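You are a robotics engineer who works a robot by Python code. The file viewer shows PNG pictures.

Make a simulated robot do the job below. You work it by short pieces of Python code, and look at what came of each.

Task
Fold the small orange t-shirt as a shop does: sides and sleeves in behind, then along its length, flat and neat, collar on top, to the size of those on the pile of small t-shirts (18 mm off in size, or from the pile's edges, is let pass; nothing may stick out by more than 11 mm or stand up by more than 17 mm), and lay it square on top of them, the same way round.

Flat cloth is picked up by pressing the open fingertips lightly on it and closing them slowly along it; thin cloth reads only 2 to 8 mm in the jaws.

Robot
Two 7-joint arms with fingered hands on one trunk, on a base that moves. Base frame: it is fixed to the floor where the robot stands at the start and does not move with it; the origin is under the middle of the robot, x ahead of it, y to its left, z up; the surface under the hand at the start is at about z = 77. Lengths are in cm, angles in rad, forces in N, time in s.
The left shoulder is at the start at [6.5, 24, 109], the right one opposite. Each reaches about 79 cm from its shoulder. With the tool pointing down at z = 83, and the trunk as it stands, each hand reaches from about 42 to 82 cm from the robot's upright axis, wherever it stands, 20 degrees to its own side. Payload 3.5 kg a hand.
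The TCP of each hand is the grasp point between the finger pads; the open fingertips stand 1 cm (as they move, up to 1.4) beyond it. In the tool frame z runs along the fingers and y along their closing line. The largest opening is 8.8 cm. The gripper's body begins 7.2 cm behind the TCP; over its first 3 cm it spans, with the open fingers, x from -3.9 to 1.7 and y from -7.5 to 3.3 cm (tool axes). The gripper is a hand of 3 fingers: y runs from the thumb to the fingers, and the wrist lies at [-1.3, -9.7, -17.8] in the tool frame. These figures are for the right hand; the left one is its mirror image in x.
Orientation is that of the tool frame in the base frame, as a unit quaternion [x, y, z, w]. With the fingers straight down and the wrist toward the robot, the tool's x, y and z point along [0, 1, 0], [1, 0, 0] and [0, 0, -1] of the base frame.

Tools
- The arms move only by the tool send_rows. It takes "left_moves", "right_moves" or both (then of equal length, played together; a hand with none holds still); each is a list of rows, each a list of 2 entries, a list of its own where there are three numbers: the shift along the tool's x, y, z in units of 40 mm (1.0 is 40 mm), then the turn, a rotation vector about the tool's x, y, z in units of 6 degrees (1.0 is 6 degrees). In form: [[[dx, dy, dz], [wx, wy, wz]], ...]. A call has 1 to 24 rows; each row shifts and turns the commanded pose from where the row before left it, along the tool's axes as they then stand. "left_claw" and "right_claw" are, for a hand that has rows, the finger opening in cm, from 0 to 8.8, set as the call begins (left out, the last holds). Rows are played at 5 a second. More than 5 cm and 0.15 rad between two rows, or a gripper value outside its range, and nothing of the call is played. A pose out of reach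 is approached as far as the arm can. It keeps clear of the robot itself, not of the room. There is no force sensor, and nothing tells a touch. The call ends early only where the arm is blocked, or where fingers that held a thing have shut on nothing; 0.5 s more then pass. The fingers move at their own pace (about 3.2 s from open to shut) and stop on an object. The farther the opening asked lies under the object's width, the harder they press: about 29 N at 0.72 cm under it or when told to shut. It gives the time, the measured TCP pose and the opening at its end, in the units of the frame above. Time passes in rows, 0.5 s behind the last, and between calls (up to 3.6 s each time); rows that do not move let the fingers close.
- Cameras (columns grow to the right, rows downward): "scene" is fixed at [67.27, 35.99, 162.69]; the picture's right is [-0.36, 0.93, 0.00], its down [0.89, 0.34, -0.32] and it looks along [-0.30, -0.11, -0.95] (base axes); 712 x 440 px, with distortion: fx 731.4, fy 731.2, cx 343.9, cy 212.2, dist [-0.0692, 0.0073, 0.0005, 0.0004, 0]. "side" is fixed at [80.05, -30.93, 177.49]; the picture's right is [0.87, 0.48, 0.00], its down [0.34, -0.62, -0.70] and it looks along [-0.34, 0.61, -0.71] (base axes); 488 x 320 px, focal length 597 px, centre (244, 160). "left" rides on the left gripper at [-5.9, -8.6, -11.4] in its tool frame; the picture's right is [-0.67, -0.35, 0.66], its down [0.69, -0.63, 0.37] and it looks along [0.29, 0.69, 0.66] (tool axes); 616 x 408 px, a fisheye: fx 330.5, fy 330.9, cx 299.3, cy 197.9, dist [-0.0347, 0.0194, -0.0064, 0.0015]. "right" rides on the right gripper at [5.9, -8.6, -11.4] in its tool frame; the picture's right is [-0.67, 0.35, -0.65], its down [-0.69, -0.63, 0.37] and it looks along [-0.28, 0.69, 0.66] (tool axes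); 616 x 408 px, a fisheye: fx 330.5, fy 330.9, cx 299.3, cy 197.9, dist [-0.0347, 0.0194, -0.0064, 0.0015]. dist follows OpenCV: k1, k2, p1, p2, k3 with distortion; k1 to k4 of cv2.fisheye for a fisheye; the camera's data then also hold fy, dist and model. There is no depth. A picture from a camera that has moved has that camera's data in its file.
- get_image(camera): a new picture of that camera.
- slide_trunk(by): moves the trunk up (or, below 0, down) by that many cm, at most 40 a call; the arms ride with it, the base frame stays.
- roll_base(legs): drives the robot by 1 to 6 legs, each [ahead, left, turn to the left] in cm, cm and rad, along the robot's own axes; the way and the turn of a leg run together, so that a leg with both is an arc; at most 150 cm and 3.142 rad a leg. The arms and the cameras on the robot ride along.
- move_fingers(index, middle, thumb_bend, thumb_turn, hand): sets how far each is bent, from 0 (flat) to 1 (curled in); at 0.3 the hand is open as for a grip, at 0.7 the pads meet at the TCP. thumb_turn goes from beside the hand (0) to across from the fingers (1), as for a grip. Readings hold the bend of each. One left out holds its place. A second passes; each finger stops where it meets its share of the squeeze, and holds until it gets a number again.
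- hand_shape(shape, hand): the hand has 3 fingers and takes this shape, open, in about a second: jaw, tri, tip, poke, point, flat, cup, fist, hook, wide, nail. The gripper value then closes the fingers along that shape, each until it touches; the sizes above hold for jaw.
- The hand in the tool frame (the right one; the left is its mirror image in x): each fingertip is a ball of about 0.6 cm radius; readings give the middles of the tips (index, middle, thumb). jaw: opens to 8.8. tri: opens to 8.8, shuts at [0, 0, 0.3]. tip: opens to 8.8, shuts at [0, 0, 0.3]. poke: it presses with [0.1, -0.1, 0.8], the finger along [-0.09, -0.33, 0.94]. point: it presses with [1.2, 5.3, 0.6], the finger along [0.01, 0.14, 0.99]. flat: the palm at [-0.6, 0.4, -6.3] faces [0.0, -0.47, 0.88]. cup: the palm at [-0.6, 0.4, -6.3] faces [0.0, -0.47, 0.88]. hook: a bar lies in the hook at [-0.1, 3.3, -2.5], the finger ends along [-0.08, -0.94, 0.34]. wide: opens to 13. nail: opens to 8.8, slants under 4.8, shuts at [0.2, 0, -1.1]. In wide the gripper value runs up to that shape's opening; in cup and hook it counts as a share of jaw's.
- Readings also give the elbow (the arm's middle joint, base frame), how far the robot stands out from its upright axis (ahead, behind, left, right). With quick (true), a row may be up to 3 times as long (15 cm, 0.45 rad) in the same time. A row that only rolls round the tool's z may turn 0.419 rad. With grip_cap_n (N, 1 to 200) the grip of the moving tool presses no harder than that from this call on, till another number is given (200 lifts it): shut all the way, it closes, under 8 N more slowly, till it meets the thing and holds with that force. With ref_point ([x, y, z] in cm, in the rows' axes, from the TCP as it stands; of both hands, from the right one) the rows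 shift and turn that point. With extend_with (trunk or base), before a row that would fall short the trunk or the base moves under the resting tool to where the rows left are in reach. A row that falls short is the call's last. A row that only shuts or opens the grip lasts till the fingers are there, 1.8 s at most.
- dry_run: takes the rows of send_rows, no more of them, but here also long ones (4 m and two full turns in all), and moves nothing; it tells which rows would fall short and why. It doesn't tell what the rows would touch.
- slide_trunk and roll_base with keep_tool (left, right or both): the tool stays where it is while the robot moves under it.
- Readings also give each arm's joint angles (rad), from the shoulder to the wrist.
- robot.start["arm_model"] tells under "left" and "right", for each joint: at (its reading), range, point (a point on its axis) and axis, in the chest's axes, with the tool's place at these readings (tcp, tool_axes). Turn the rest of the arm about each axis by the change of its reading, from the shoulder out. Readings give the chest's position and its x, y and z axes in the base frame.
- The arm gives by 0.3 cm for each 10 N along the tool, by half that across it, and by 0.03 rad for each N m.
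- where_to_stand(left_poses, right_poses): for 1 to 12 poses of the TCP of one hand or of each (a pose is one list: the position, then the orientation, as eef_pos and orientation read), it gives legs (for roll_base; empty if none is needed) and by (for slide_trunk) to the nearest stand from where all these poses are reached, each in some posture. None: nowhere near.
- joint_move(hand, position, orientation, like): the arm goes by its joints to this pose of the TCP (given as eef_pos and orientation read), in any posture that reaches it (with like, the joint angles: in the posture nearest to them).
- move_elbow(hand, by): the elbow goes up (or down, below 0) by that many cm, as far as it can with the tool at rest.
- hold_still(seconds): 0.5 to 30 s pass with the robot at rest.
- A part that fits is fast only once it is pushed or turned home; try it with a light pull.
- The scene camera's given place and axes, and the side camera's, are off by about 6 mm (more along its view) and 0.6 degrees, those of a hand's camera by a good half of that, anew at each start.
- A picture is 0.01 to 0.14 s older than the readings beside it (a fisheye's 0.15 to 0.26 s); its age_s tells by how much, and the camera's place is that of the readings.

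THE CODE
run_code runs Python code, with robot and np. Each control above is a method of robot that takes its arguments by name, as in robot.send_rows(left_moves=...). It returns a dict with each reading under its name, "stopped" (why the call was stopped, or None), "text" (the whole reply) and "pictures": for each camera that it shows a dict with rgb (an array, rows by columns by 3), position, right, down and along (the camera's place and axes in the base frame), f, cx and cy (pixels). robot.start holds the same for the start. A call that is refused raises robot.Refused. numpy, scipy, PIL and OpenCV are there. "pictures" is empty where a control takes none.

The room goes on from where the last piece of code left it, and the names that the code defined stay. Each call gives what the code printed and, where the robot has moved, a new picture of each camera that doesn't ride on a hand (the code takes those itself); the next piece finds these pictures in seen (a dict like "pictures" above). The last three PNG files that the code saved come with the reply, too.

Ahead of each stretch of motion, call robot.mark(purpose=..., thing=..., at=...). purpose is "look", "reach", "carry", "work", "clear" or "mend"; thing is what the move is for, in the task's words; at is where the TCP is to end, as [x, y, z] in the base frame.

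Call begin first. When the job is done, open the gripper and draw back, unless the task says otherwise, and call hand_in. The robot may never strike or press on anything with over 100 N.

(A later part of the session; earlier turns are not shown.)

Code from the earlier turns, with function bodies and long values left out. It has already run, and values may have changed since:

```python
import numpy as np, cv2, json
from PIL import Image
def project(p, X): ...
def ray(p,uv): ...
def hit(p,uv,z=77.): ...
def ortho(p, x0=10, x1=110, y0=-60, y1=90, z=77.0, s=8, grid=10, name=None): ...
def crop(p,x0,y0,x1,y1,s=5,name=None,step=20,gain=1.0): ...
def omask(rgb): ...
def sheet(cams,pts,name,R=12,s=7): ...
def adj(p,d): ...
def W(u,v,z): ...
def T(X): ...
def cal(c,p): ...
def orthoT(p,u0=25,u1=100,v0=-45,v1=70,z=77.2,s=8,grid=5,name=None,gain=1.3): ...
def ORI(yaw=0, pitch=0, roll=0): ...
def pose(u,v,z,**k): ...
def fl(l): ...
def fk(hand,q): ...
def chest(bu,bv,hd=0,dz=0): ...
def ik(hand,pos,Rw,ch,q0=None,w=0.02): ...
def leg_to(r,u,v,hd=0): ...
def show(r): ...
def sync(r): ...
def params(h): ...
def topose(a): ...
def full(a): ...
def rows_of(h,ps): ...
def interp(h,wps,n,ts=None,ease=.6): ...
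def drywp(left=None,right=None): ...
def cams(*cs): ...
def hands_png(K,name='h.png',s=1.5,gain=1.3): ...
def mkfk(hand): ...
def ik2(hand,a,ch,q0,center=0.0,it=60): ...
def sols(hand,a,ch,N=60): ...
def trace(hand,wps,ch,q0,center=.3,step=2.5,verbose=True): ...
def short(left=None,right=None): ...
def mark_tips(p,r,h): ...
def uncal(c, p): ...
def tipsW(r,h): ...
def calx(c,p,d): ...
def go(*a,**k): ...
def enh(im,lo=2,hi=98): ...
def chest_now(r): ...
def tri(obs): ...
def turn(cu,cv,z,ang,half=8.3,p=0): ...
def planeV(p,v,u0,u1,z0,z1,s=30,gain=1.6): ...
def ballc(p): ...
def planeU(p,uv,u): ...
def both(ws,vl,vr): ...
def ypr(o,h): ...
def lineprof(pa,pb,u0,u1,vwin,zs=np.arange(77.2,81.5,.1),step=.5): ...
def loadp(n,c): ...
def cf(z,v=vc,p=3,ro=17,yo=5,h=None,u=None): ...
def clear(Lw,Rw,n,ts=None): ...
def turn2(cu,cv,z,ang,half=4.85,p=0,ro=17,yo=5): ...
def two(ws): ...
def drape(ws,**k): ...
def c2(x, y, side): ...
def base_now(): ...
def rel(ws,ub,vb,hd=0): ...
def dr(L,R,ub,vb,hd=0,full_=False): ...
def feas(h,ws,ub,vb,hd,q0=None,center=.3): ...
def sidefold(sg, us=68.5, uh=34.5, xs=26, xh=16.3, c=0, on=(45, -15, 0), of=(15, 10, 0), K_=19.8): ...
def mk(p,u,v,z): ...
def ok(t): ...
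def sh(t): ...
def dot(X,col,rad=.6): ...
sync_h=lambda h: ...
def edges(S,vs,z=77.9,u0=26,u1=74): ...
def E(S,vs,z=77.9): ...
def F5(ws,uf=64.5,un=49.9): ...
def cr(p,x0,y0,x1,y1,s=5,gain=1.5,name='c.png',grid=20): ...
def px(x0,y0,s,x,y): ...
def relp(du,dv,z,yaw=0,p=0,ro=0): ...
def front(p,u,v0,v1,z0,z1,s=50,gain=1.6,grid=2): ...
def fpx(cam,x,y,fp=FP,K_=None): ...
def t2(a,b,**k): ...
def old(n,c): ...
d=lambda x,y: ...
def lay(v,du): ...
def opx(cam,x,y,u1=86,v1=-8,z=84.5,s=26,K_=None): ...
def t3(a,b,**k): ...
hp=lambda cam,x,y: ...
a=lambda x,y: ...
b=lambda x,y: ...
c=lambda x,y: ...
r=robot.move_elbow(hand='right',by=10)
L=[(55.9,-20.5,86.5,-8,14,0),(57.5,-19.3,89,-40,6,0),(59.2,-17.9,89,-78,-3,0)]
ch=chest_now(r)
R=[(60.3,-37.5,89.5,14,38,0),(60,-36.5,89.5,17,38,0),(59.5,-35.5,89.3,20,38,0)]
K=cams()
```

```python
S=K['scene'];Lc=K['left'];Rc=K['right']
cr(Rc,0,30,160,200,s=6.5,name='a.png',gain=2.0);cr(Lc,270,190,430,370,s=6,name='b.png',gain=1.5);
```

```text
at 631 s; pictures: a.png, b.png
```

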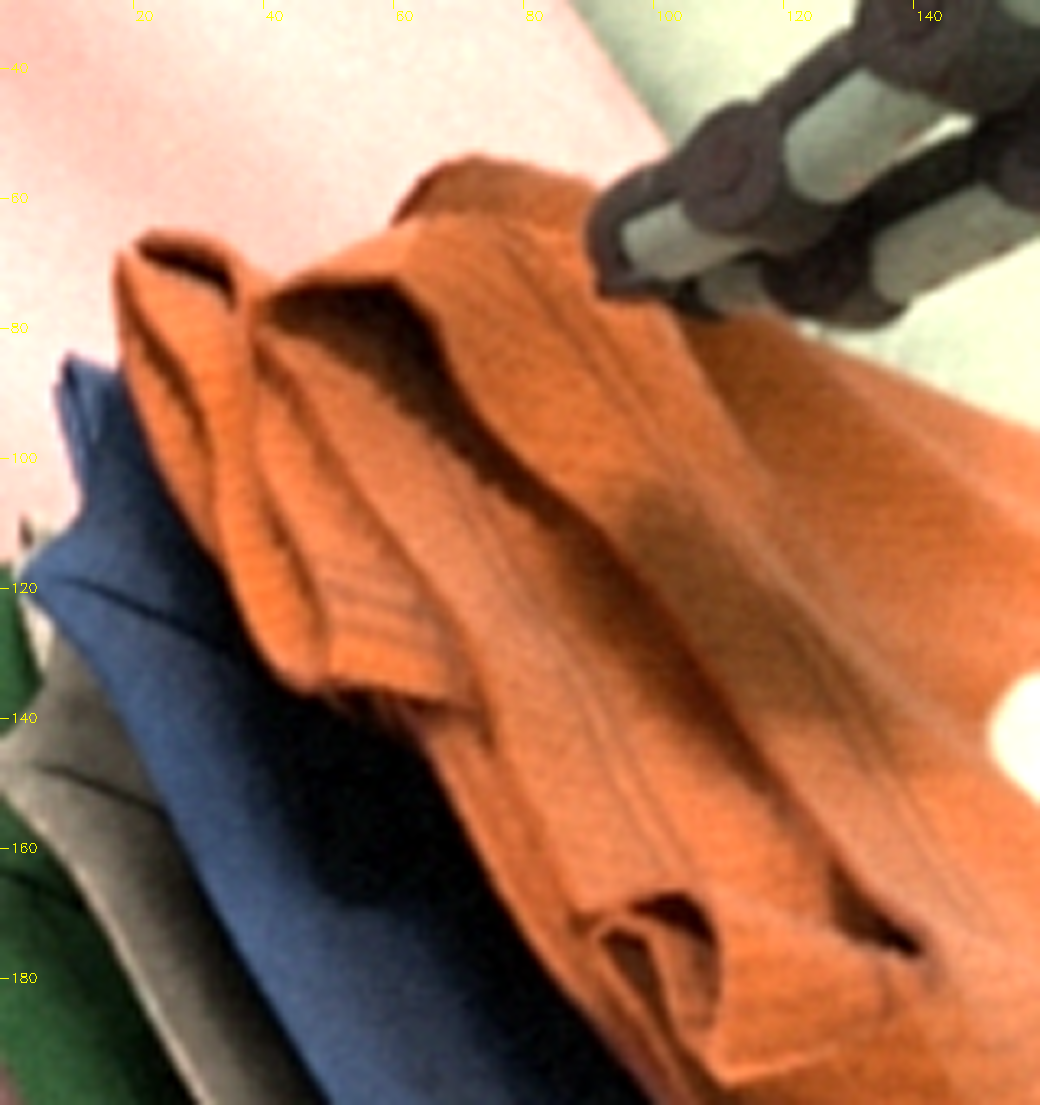

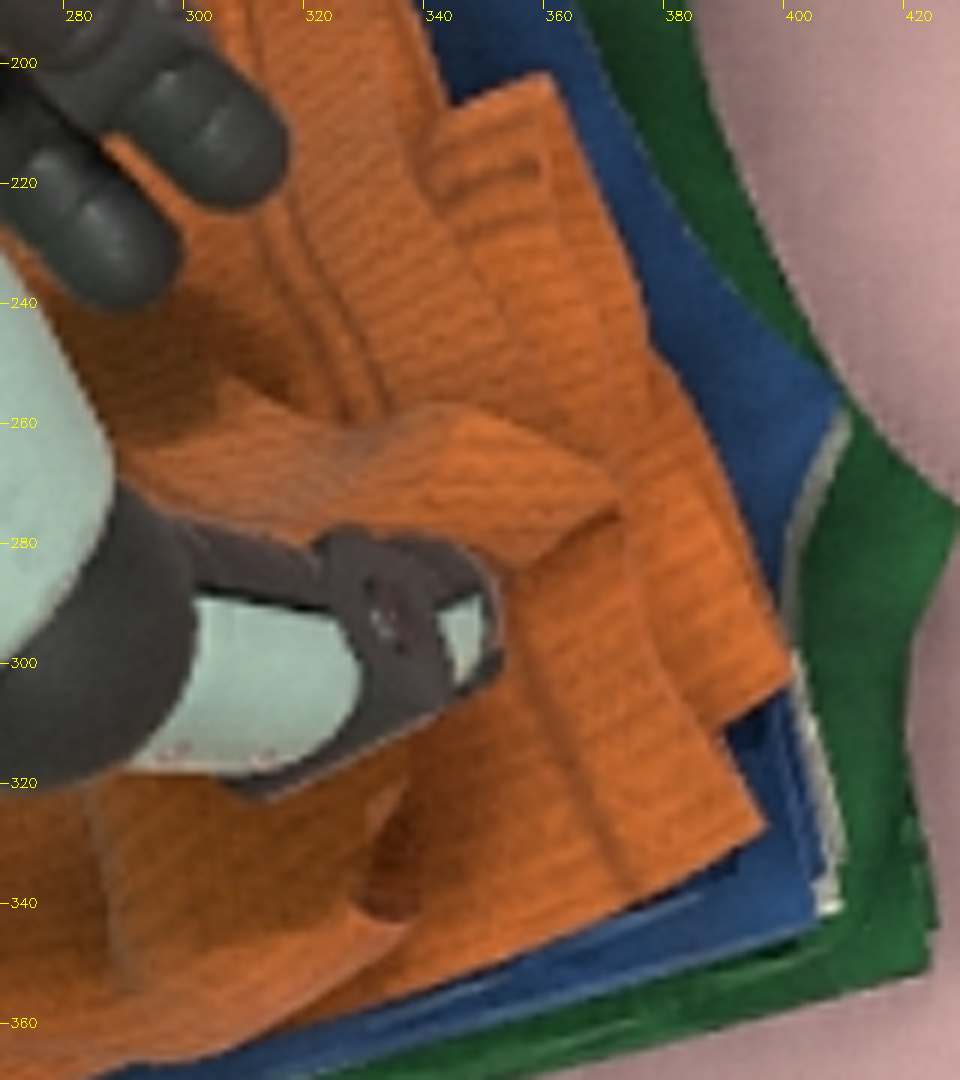

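```python
a=lambda x,y:(Rc,px(0,30,6.5,x,y)); b=lambda x,y:(Lc,px(270,190,6,x,y))
print('tip L',tri([a(255,310),b(620,500)]))
print('roof',tri([a(400,280),b(465,405)]))
print('roof2',tri([a(465,392),b(330,420)]))
print('flap corner',tri([a(305,690),b(548,75)]))
print('hem in',tri([a(120,255),b(792,675)]),'hem out',tri([a(145,235),b(765,825)]))
print('back edge',tri([a(490,700),b(410,175)]))
```

```text
tip L (array([ 58.3, -17. ,  84.9]), [0.3, 0.5])
roof (array([ 58.89, -18.05,  86.21]), [0.1, 0.1])
roof2 (array([ 60.3 , -18.71,  85.73]), [3.4, 4.2])
flap corner (array([ 57.61, -21.89,  84.05]), [1.7, 1.7])
hem in (array([ 57.66, -14.96,  84.  ]), [0.1, 0.2]) hem out (array([ 58.52, -13.81,  83.78]), [0.3, 0.4])
back edge (array([ 59.69, -21.85,  84.21]), [1.8, 1.8])
at 631 s; pictures: none, as the robot has not moved
```

```python
mk('reach',59.4,-18,85.4)
go([(59.4,-18.05,87,-78,-3,0),(59.4,-18.05,85.4,-78,-3,0)],None,n=5)
go([(59.25,-17.15,85.6,-78,-3,0)],None,n=7,ease=0,hold=4,left_claw=0)
K=cams()
hands_png(K,'h.png',gain=1.6)
```

```text
t 632.6 stopped None
left [ 59.43 -18.    85.39] ypr [-77.8  -3.   -0.1] open 3.64 bend [0.54, 0.54, 0.51, 1.0] 
    tips [[59.37, -20.39, 84.92], [60.85, -20.1, 85.0], [58.96, -15.59, 85.44]] 
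    q [1.463, 0.819, -0.731, 1.684, 2.019, -1.637, 0.209] elb [42.8 13.  94.2]
right [ 59.56 -35.56  89.31] ypr [20.  37.9 -0. ] open 3.52 bend [0.54, 0.55, 0.54, 1.0] 
    tips [[61.33, -34.41, 90.54], [61.79, -35.81, 90.53], [57.96, -36.18, 87.73]] 
    q [1.337, 1.3, -1.002, 2.407, 0.555, -1.267, 1.789] elb [ 34.6 -70.8  98.3]
base [  3.1 -23.6] 0.1 chest z 100.45
  err left [ 0.03  0.05 -0.01]
t 634.8 stopped None
left [ 59.32 -17.15  85.58] ypr [-77.8  -3.   -0.1] open 0.0 bend [0.71, 0.71, 0.7, 1.0] 
    tips [[58.85, -17.35, 85.23], [60.31, -17.02, 85.11], [59.1, -16.18, 85.3]] 
    q [1.454, 0.841, -0.723, 1.696, 2.037, -1.641, 0.202] elb [42.6 13.6 94.4]
right [ 59.57 -35.56  89.3 ] ypr [19.9 37.8  0. ] open 3.52 bend [0.54, 0.55, 0.54, 1.0] 
    tips [[61.34, -34.41, 90.53], [61.8, -35.81, 90.52], [57.96, -36.18, 87.73]] 
    q [1.337, 1.3, -1.002, 2.407, 0.555, -1.267, 1.789] elb [ 34.6 -70.8  98.3]
base [  3.1 -23.6] 0.1 chest z 100.45
  err left [ 0.07 -0.   -0.02]
at 636 s; pictures: scene, side, h.png
```

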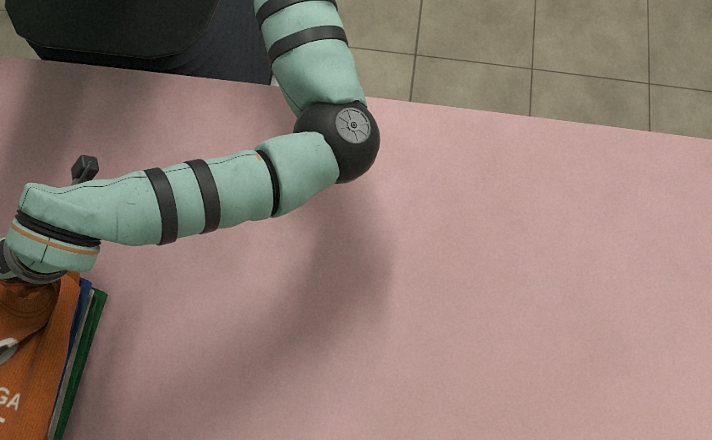

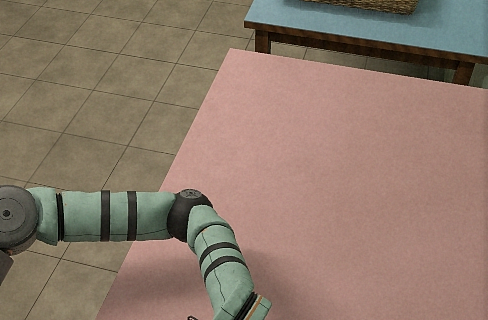

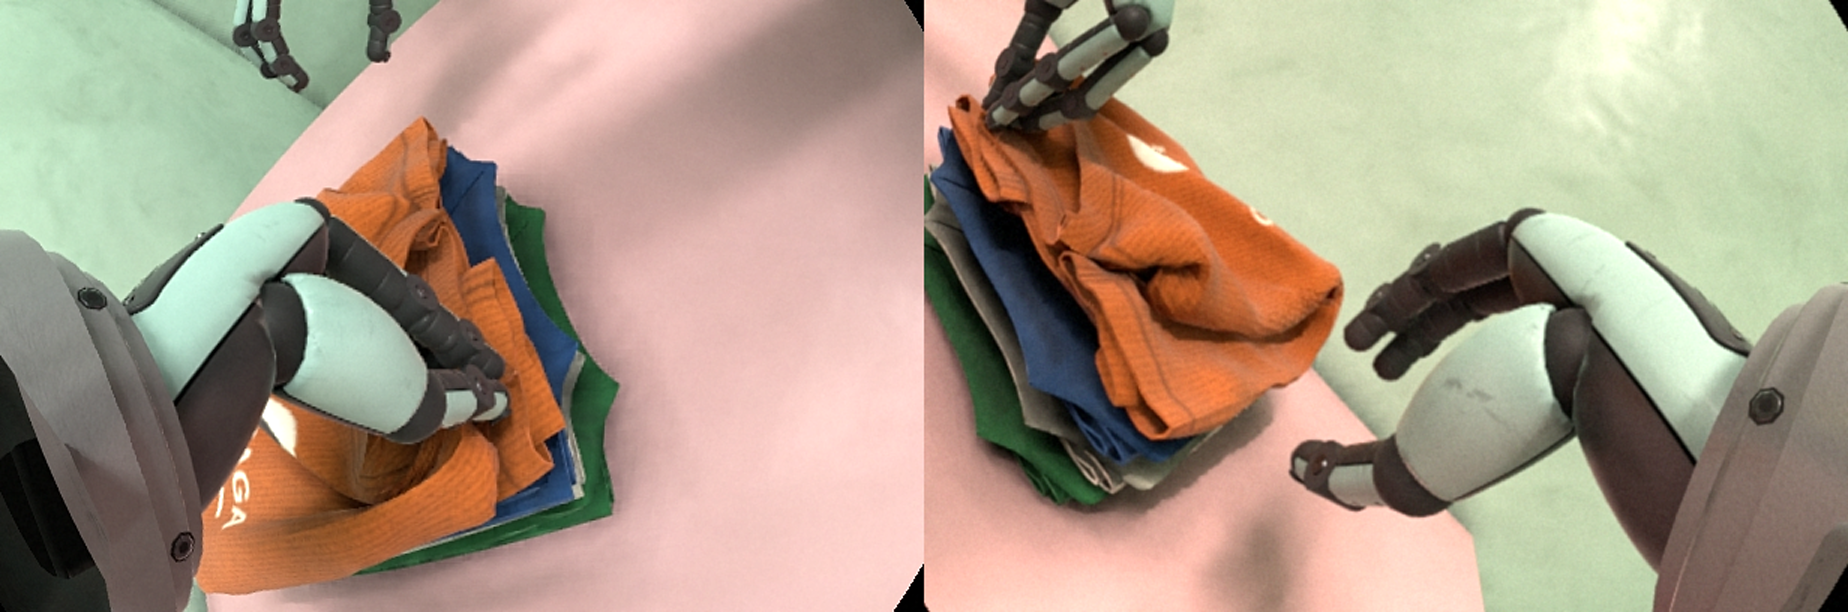

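```python
K=cams()
S=K['scene'];Lc=K['left'];Rc=K['right']
cr(Rc,0,30,300,320,s=3.8,name='a.png',gain=1.9);cr(Lc,110,60,430,408,s=3.2,name='b.png',gain=1.4);cr(S,0,240,120,440,s=5,name='c.png',gain=2.0);
```

```text
at 637 s; pictures: a.png, b.png, c.png
```

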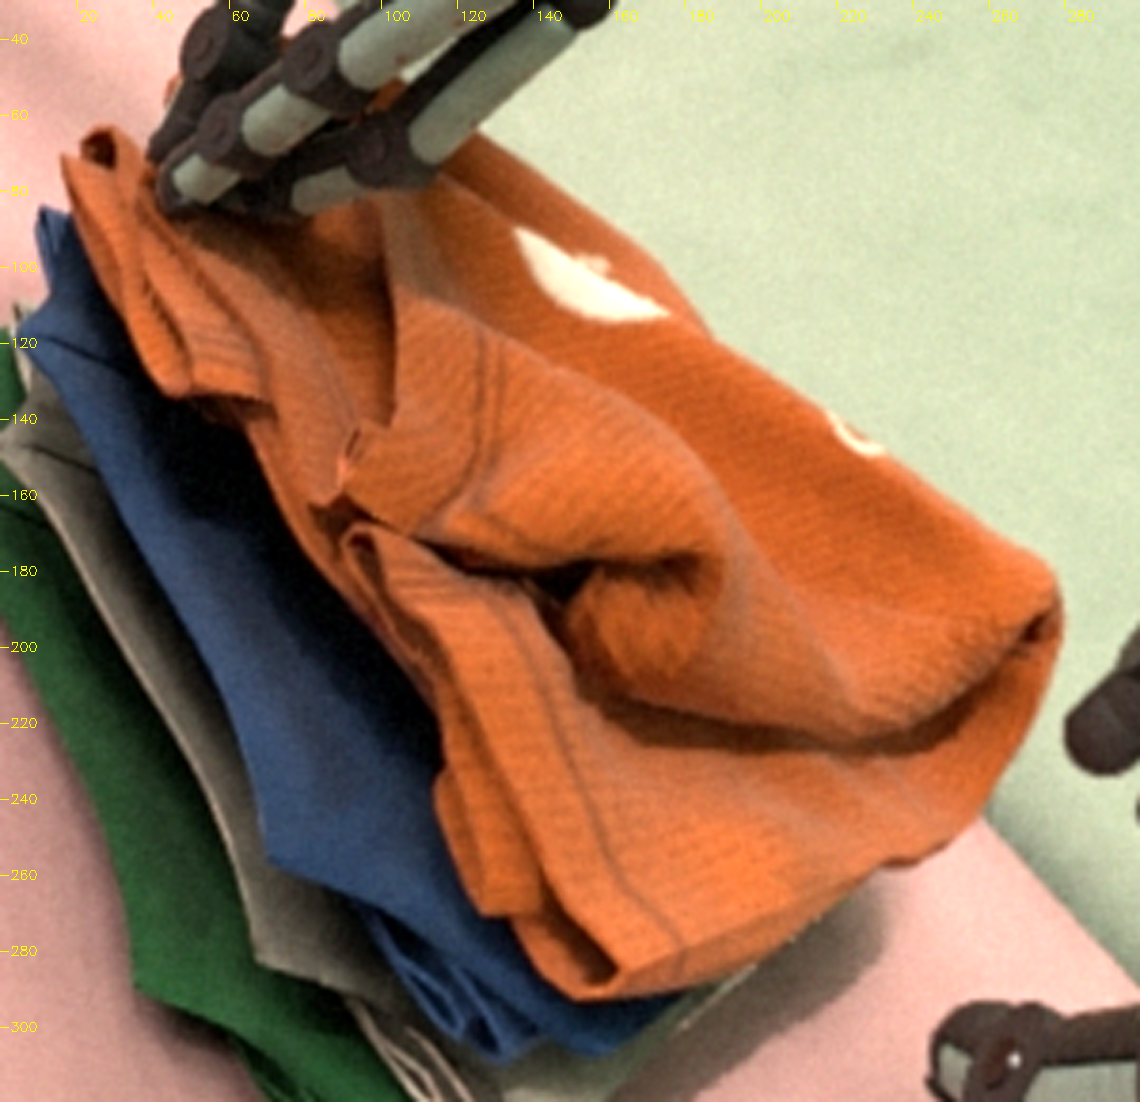

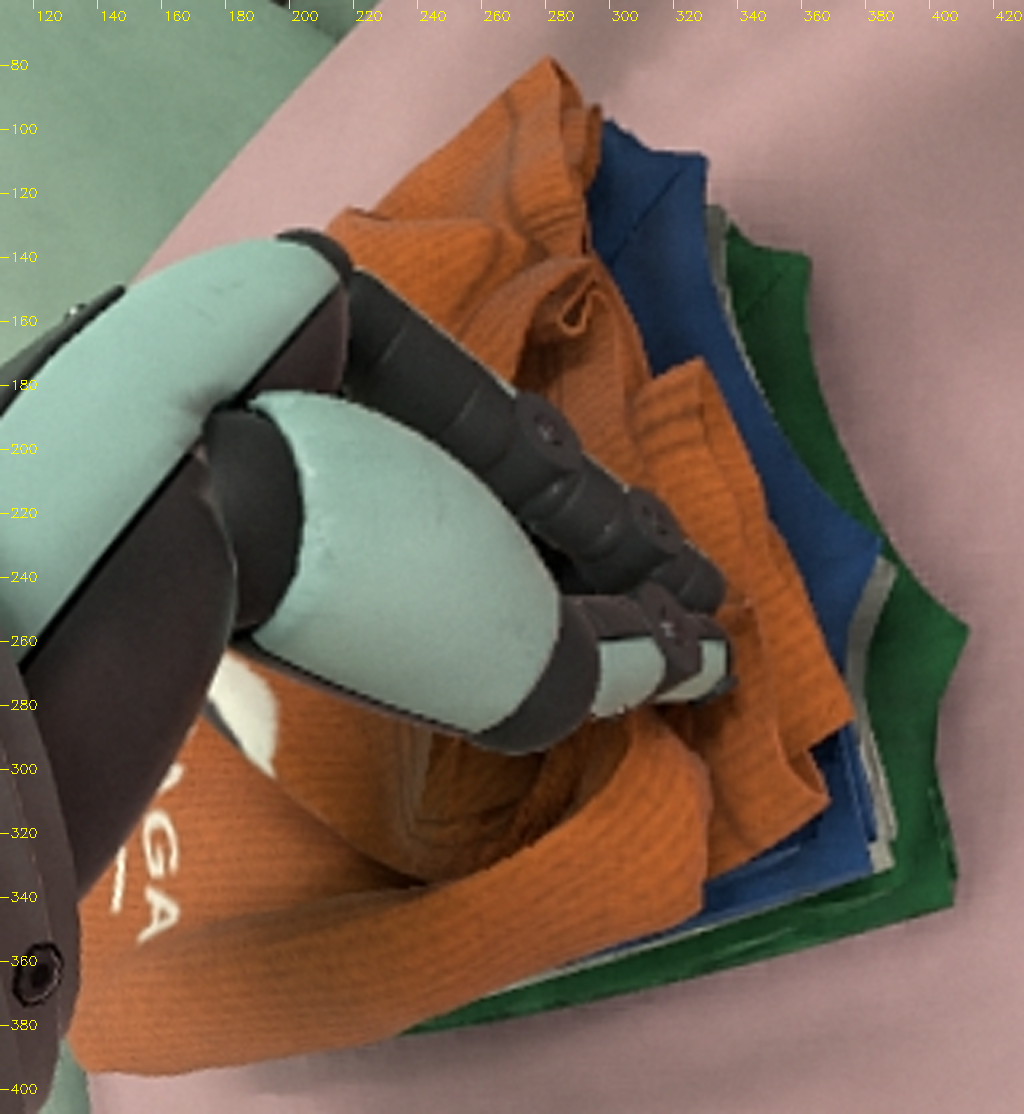

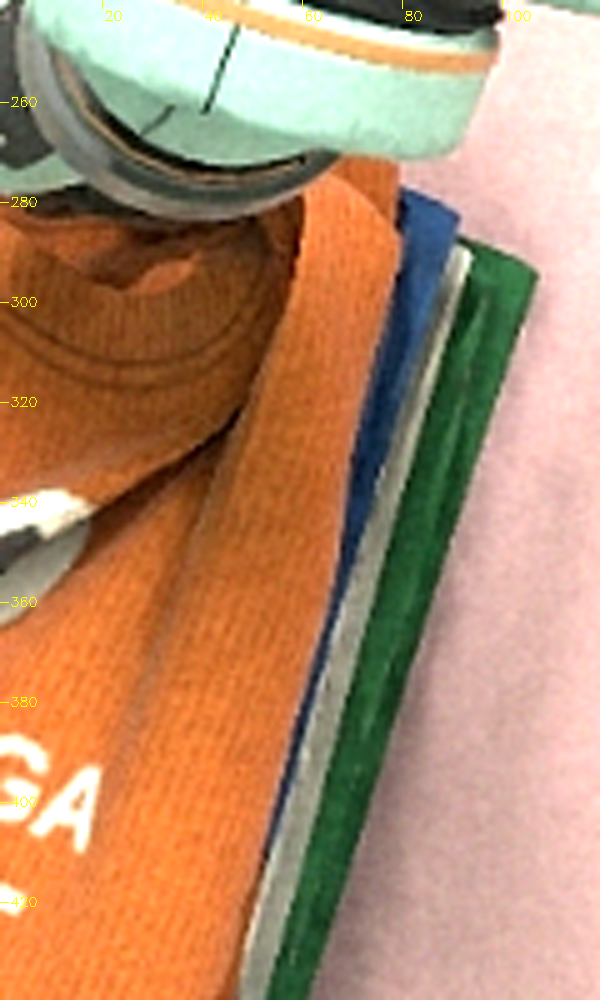

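```python
mk('mend',59.4,-18.2,89)
go([(59.45,-18.3,85.6,-78,-3,0)],None,n=7,ease=0,hold=1,left_claw=4.0)
go([(59.45,-18.4,89.5,-78,-3,0)],None,n=5)
K=cams()
hands_png(K,'h.png',gain=1.6)
cr(K['scene'],0,240,120,440,s=5,name='c.png',gain=2.0);
```

```text
t 638.2 stopped None
left [ 59.52 -18.3   85.57] ypr [-77.8  -3.   -0.1] open 4.0 bend [0.51, 0.52, 0.52, 1.0] 
    tips [[59.54, -20.9, 85.15], [60.94, -20.67, 85.16], [58.98, -15.6, 85.44]] 
    q [1.473, 0.812, -0.737, 1.676, 2.021, -1.637, 0.213] elb [42.9 12.7 94.4]
right [ 59.56 -35.56  89.31] ypr [19.9 37.8  0. ] open 3.52 bend [0.54, 0.55, 0.54, 1.0] 
    tips [[61.33, -34.41, 90.54], [61.79, -35.81, 90.53], [57.95, -36.18, 87.74]] 
    q [1.337, 1.3, -1.002, 2.407, 0.555, -1.267, 1.789] elb [ 34.6 -70.8  98.3]
base [  3.1 -23.6] 0.1 chest z 100.45
  err left [ 0.07 -0.   -0.03]
t 639.6 stopped None
left [ 59.48 -18.42  89.47] ypr [-77.8  -3.   -0.1] open 4.0 bend [0.51, 0.52, 0.52, 1.0] 
    tips [[59.5, -21.01, 89.05], [60.9, -20.78, 89.06], [58.94, -15.72, 89.34]] 
    q [1.562, 0.833, -0.738, 1.656, 2.107, -1.686, 0.258] elb [43.6 12.5 97. ]
right [ 59.56 -35.56  89.3 ] ypr [19.9 37.8  0. ] open 3.52 bend [0.54, 0.55, 0.54, 1.0] 
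    tips [[61.33, -34.41, 90.53], [61.79, -35.81, 90.52], [57.95, -36.18, 87.73]] 
    q [1.337, 1.3, -1.002, 2.407, 0.555, -1.267, 1.789] elb [ 34.6 -70.8  98.3]
base [  3.1 -23.6] 0.1 chest z 100.45
  err left [ 0.03 -0.02 -0.03]
at 640 s; pictures: scene, side, h.png, c.png
```

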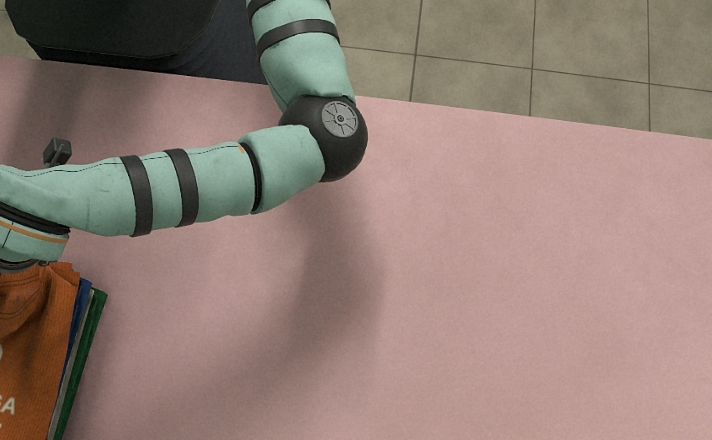

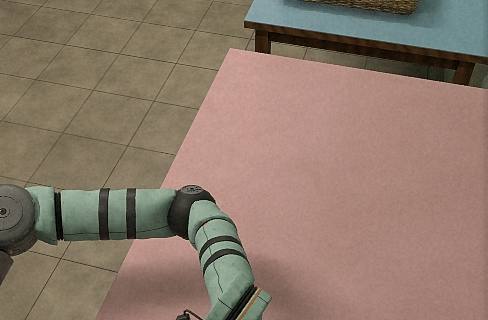

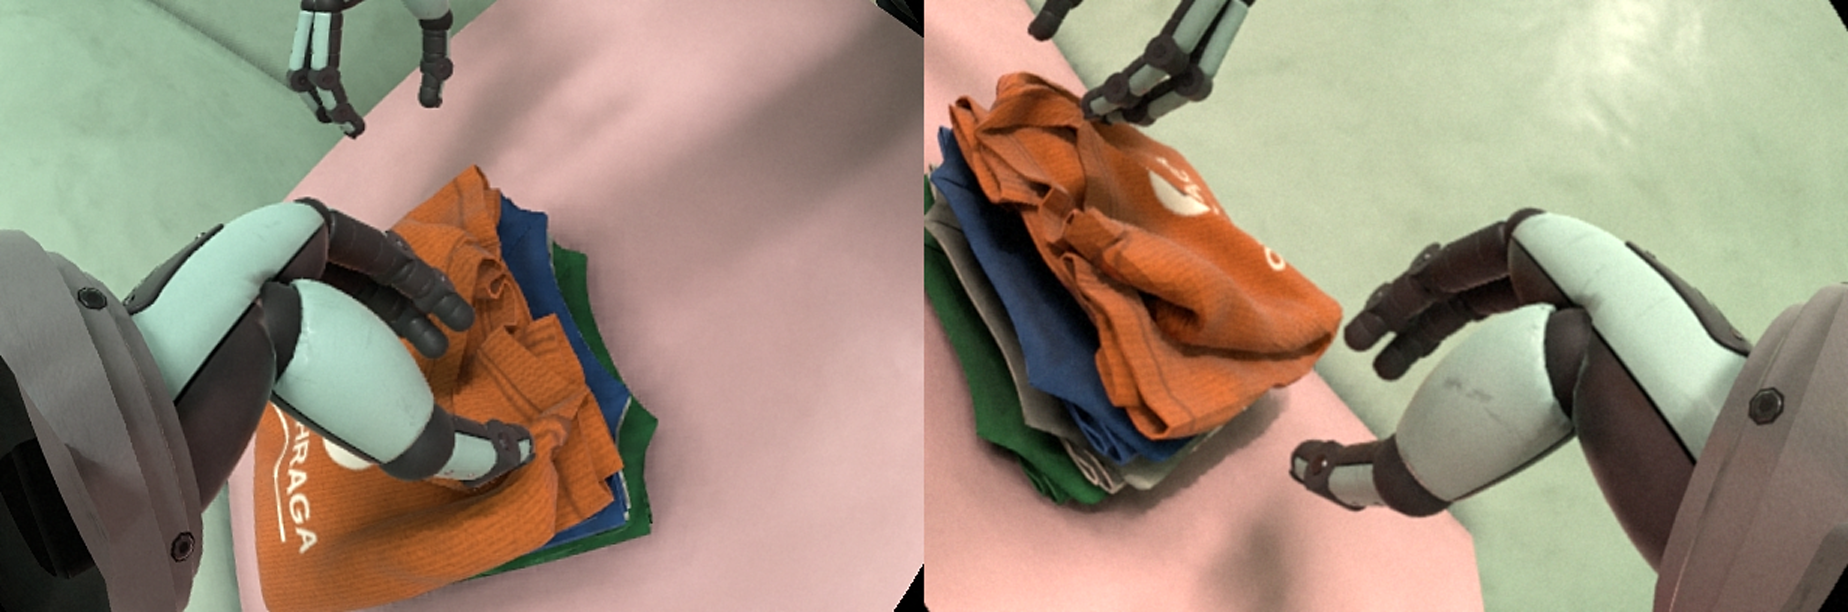

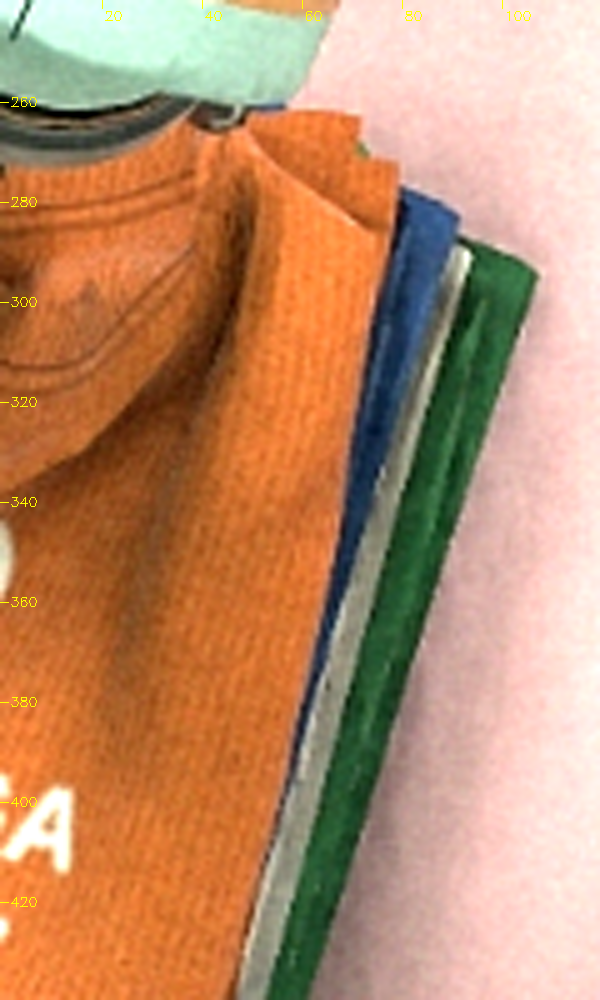

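```python
L=[(59.3,-14,93,-45,0,0),(58.5,-9,97,0,5,0)]
print(short(L,None))
mk('mend',58.5,-9,97)
go(L,None,n=13,ease=.3)
K=cams()
S=K['scene'];Lc=K['left'];Rc=K['right']
orthoT(Lc,52,86,-38,-8,z=85.3,s=32,grid=2,gain=1.5,name='b.png')
cr(Rc,0,30,300,320,s=3.8,name='a.png',gain=1.9);cr(S,0,240,120,440,s=5,name='c.png',gain=2.0);
```

```text
every row is in reach
t 642.7 stopped None
left [58.56 -9.04 96.95] ypr [ 0.1  5.1 -0. ] open 4.0 bend [0.51, 0.52, 0.52, 1.0] 
    tips [[61.13, -9.57, 96.89], [61.2, -8.15, 96.92], [55.85, -9.0, 96.44]] 
    q [1.854, 1.211, -0.997, 2.107, 1.819, -1.936, 1.923] elb [ 38.7  19.  107.6]
right [ 59.56 -35.55  89.3 ] ypr [19.9 37.8  0. ] open 3.52 bend [0.54, 0.55, 0.54, 1.0] 
    tips [[61.33, -34.4, 90.53], [61.79, -35.8, 90.52], [57.96, -36.17, 87.73]] 
    q [1.332, 1.297, -1.005, 2.403, 0.546, -1.262, 1.787] elb [ 34.5 -70.7  98.3]
base [  3.1 -23.6] 0.1 chest z 100.61
  err left [ 0.06 -0.04 -0.05]
at 643 s; pictures: scene, side, b.png, a.png, c.png
```

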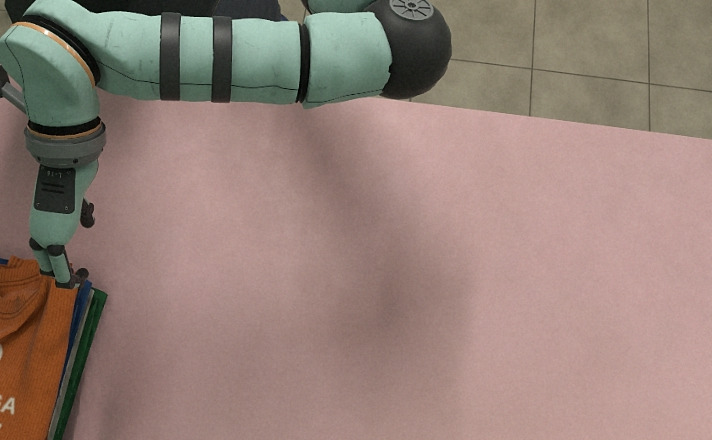

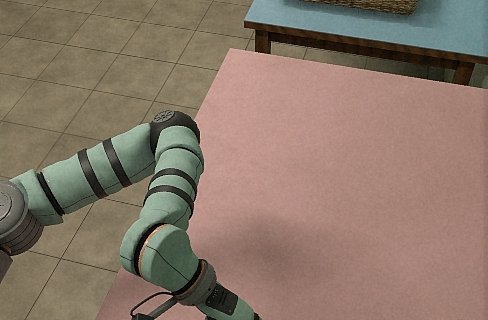

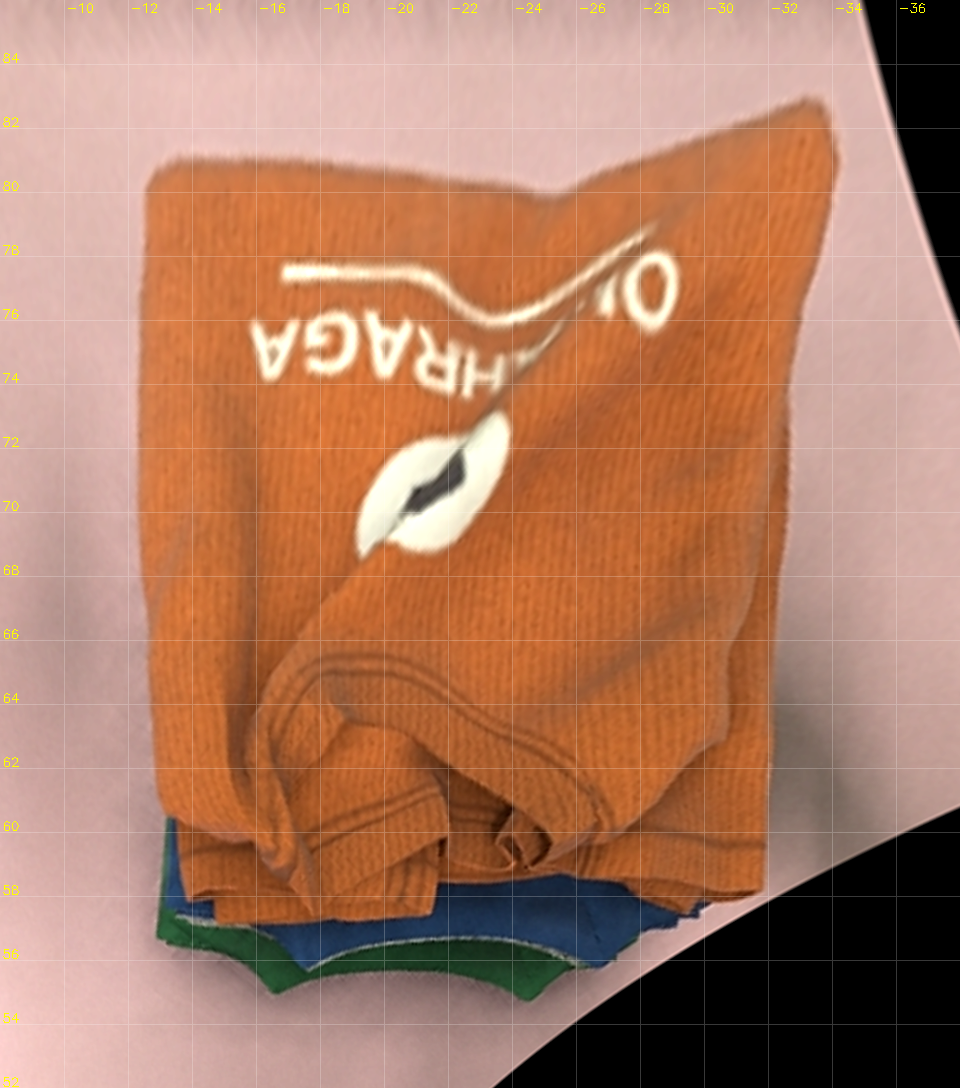

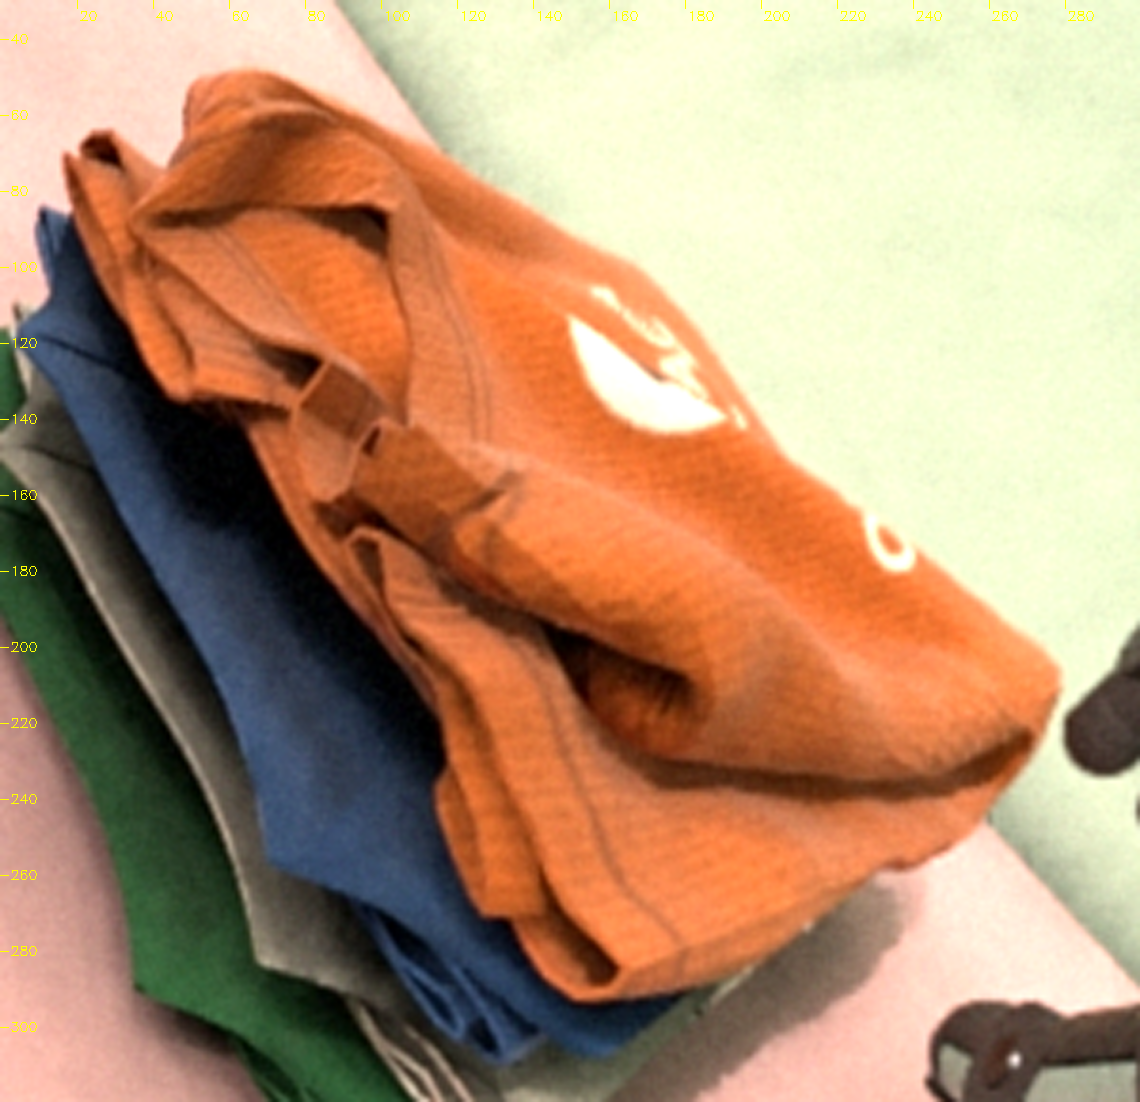

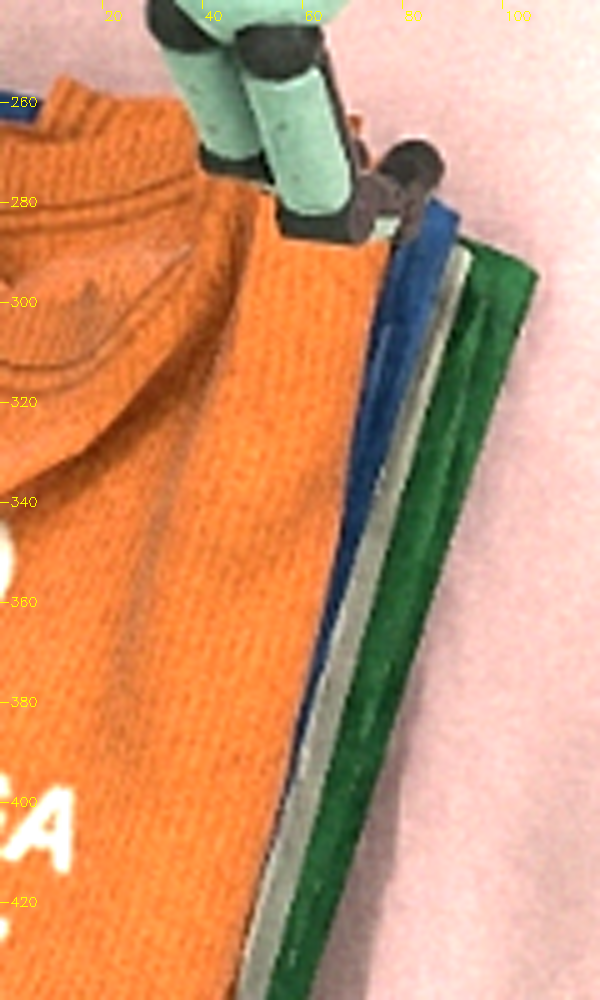

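```python
K=cams()
hands_png(K,'h.png',gain=1.6)
print(params('left'),params('right'))
```

```text
[ 5.85000000e+01 -9.00000000e+00  9.70000000e+01  3.20220712e-15
  5.00000000e+00  4.23355935e-17] [ 59.5 -35.5  89.3  20.   38.    0. ]
at 643 s; pictures: h.png
```

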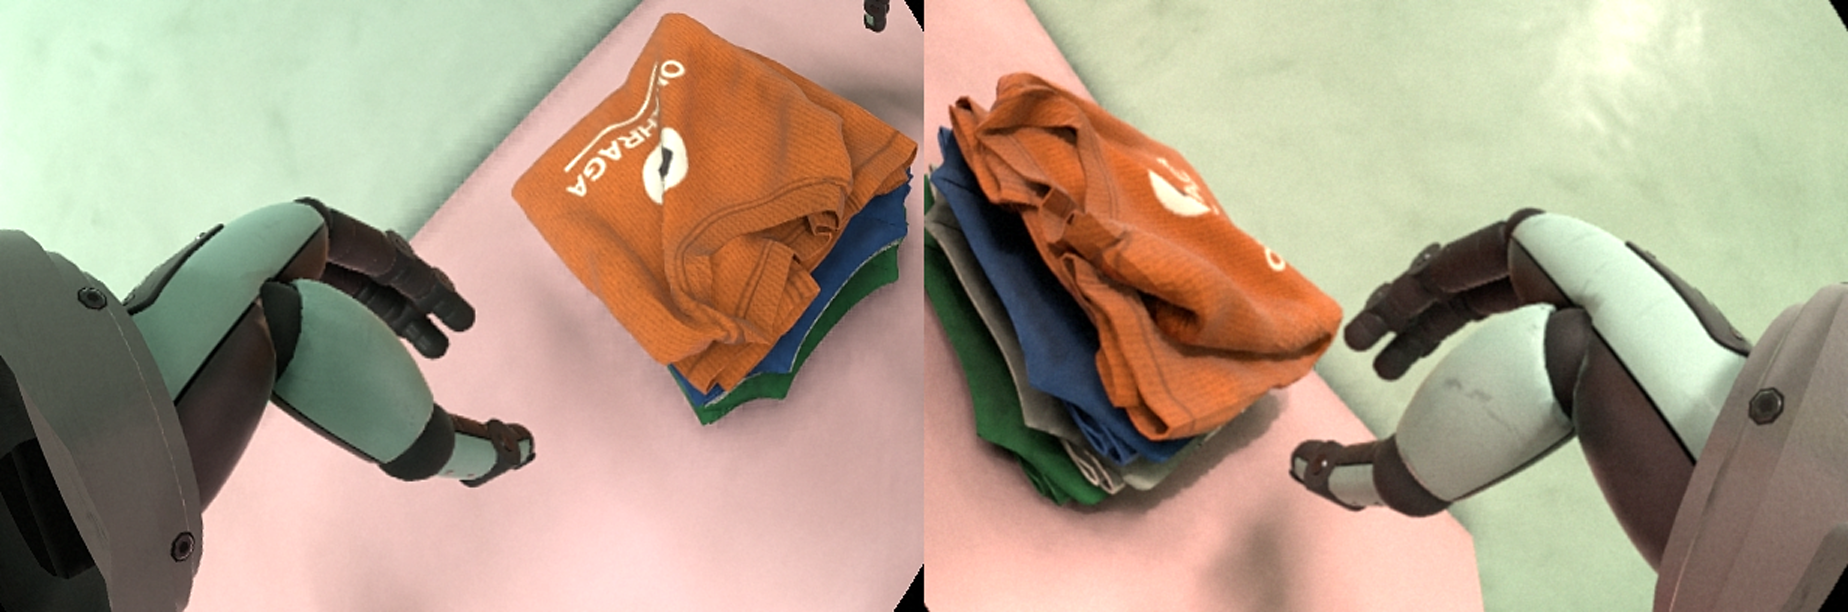

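```python
a=orthoT(K['left'],52,86,-38,-8,z=84.5,s=26,grid=2,gain=1.6)
b=orthoT(K['right'],52,86,-38,-8,z=84.5,s=26,grid=2,gain=1.6)
Image.fromarray(np.hstack([a,b])).save('o.png')
cr(K['right'],0,30,300,340,s=4,gain=1.7,name='c.png')
cr(K['left'],330,0,616,290,s=4,gain=1.7,name='c2.png')
show(r)
```

```text
t 642.7 stopped None
left [58.56 -9.04 96.95] ypr [ 0.1  5.1 -0. ] open 4.0 bend [0.51, 0.52, 0.52, 1.0] 
    tips [[61.13, -9.57, 96.89], [61.2, -8.15, 96.92], [55.85, -9.0, 96.44]] 
    q [1.854, 1.211, -0.997, 2.107, 1.819, -1.936, 1.923] elb [ 38.7  19.  107.6]
right [ 59.56 -35.55  89.3 ] ypr [19.9 37.8  0. ] open 3.52 bend [0.54, 0.55, 0.54, 1.0] 
    tips [[61.33, -34.4, 90.53], [61.79, -35.8, 90.52], [57.96, -36.17, 87.73]] 
    q [1.332, 1.297, -1.005, 2.403, 0.546, -1.262, 1.787] elb [ 34.5 -70.7  98.3]
base [  3.1 -23.6] 0.1 chest z 100.61
at 643 s; pictures: o.png, c.png, c2.png
```

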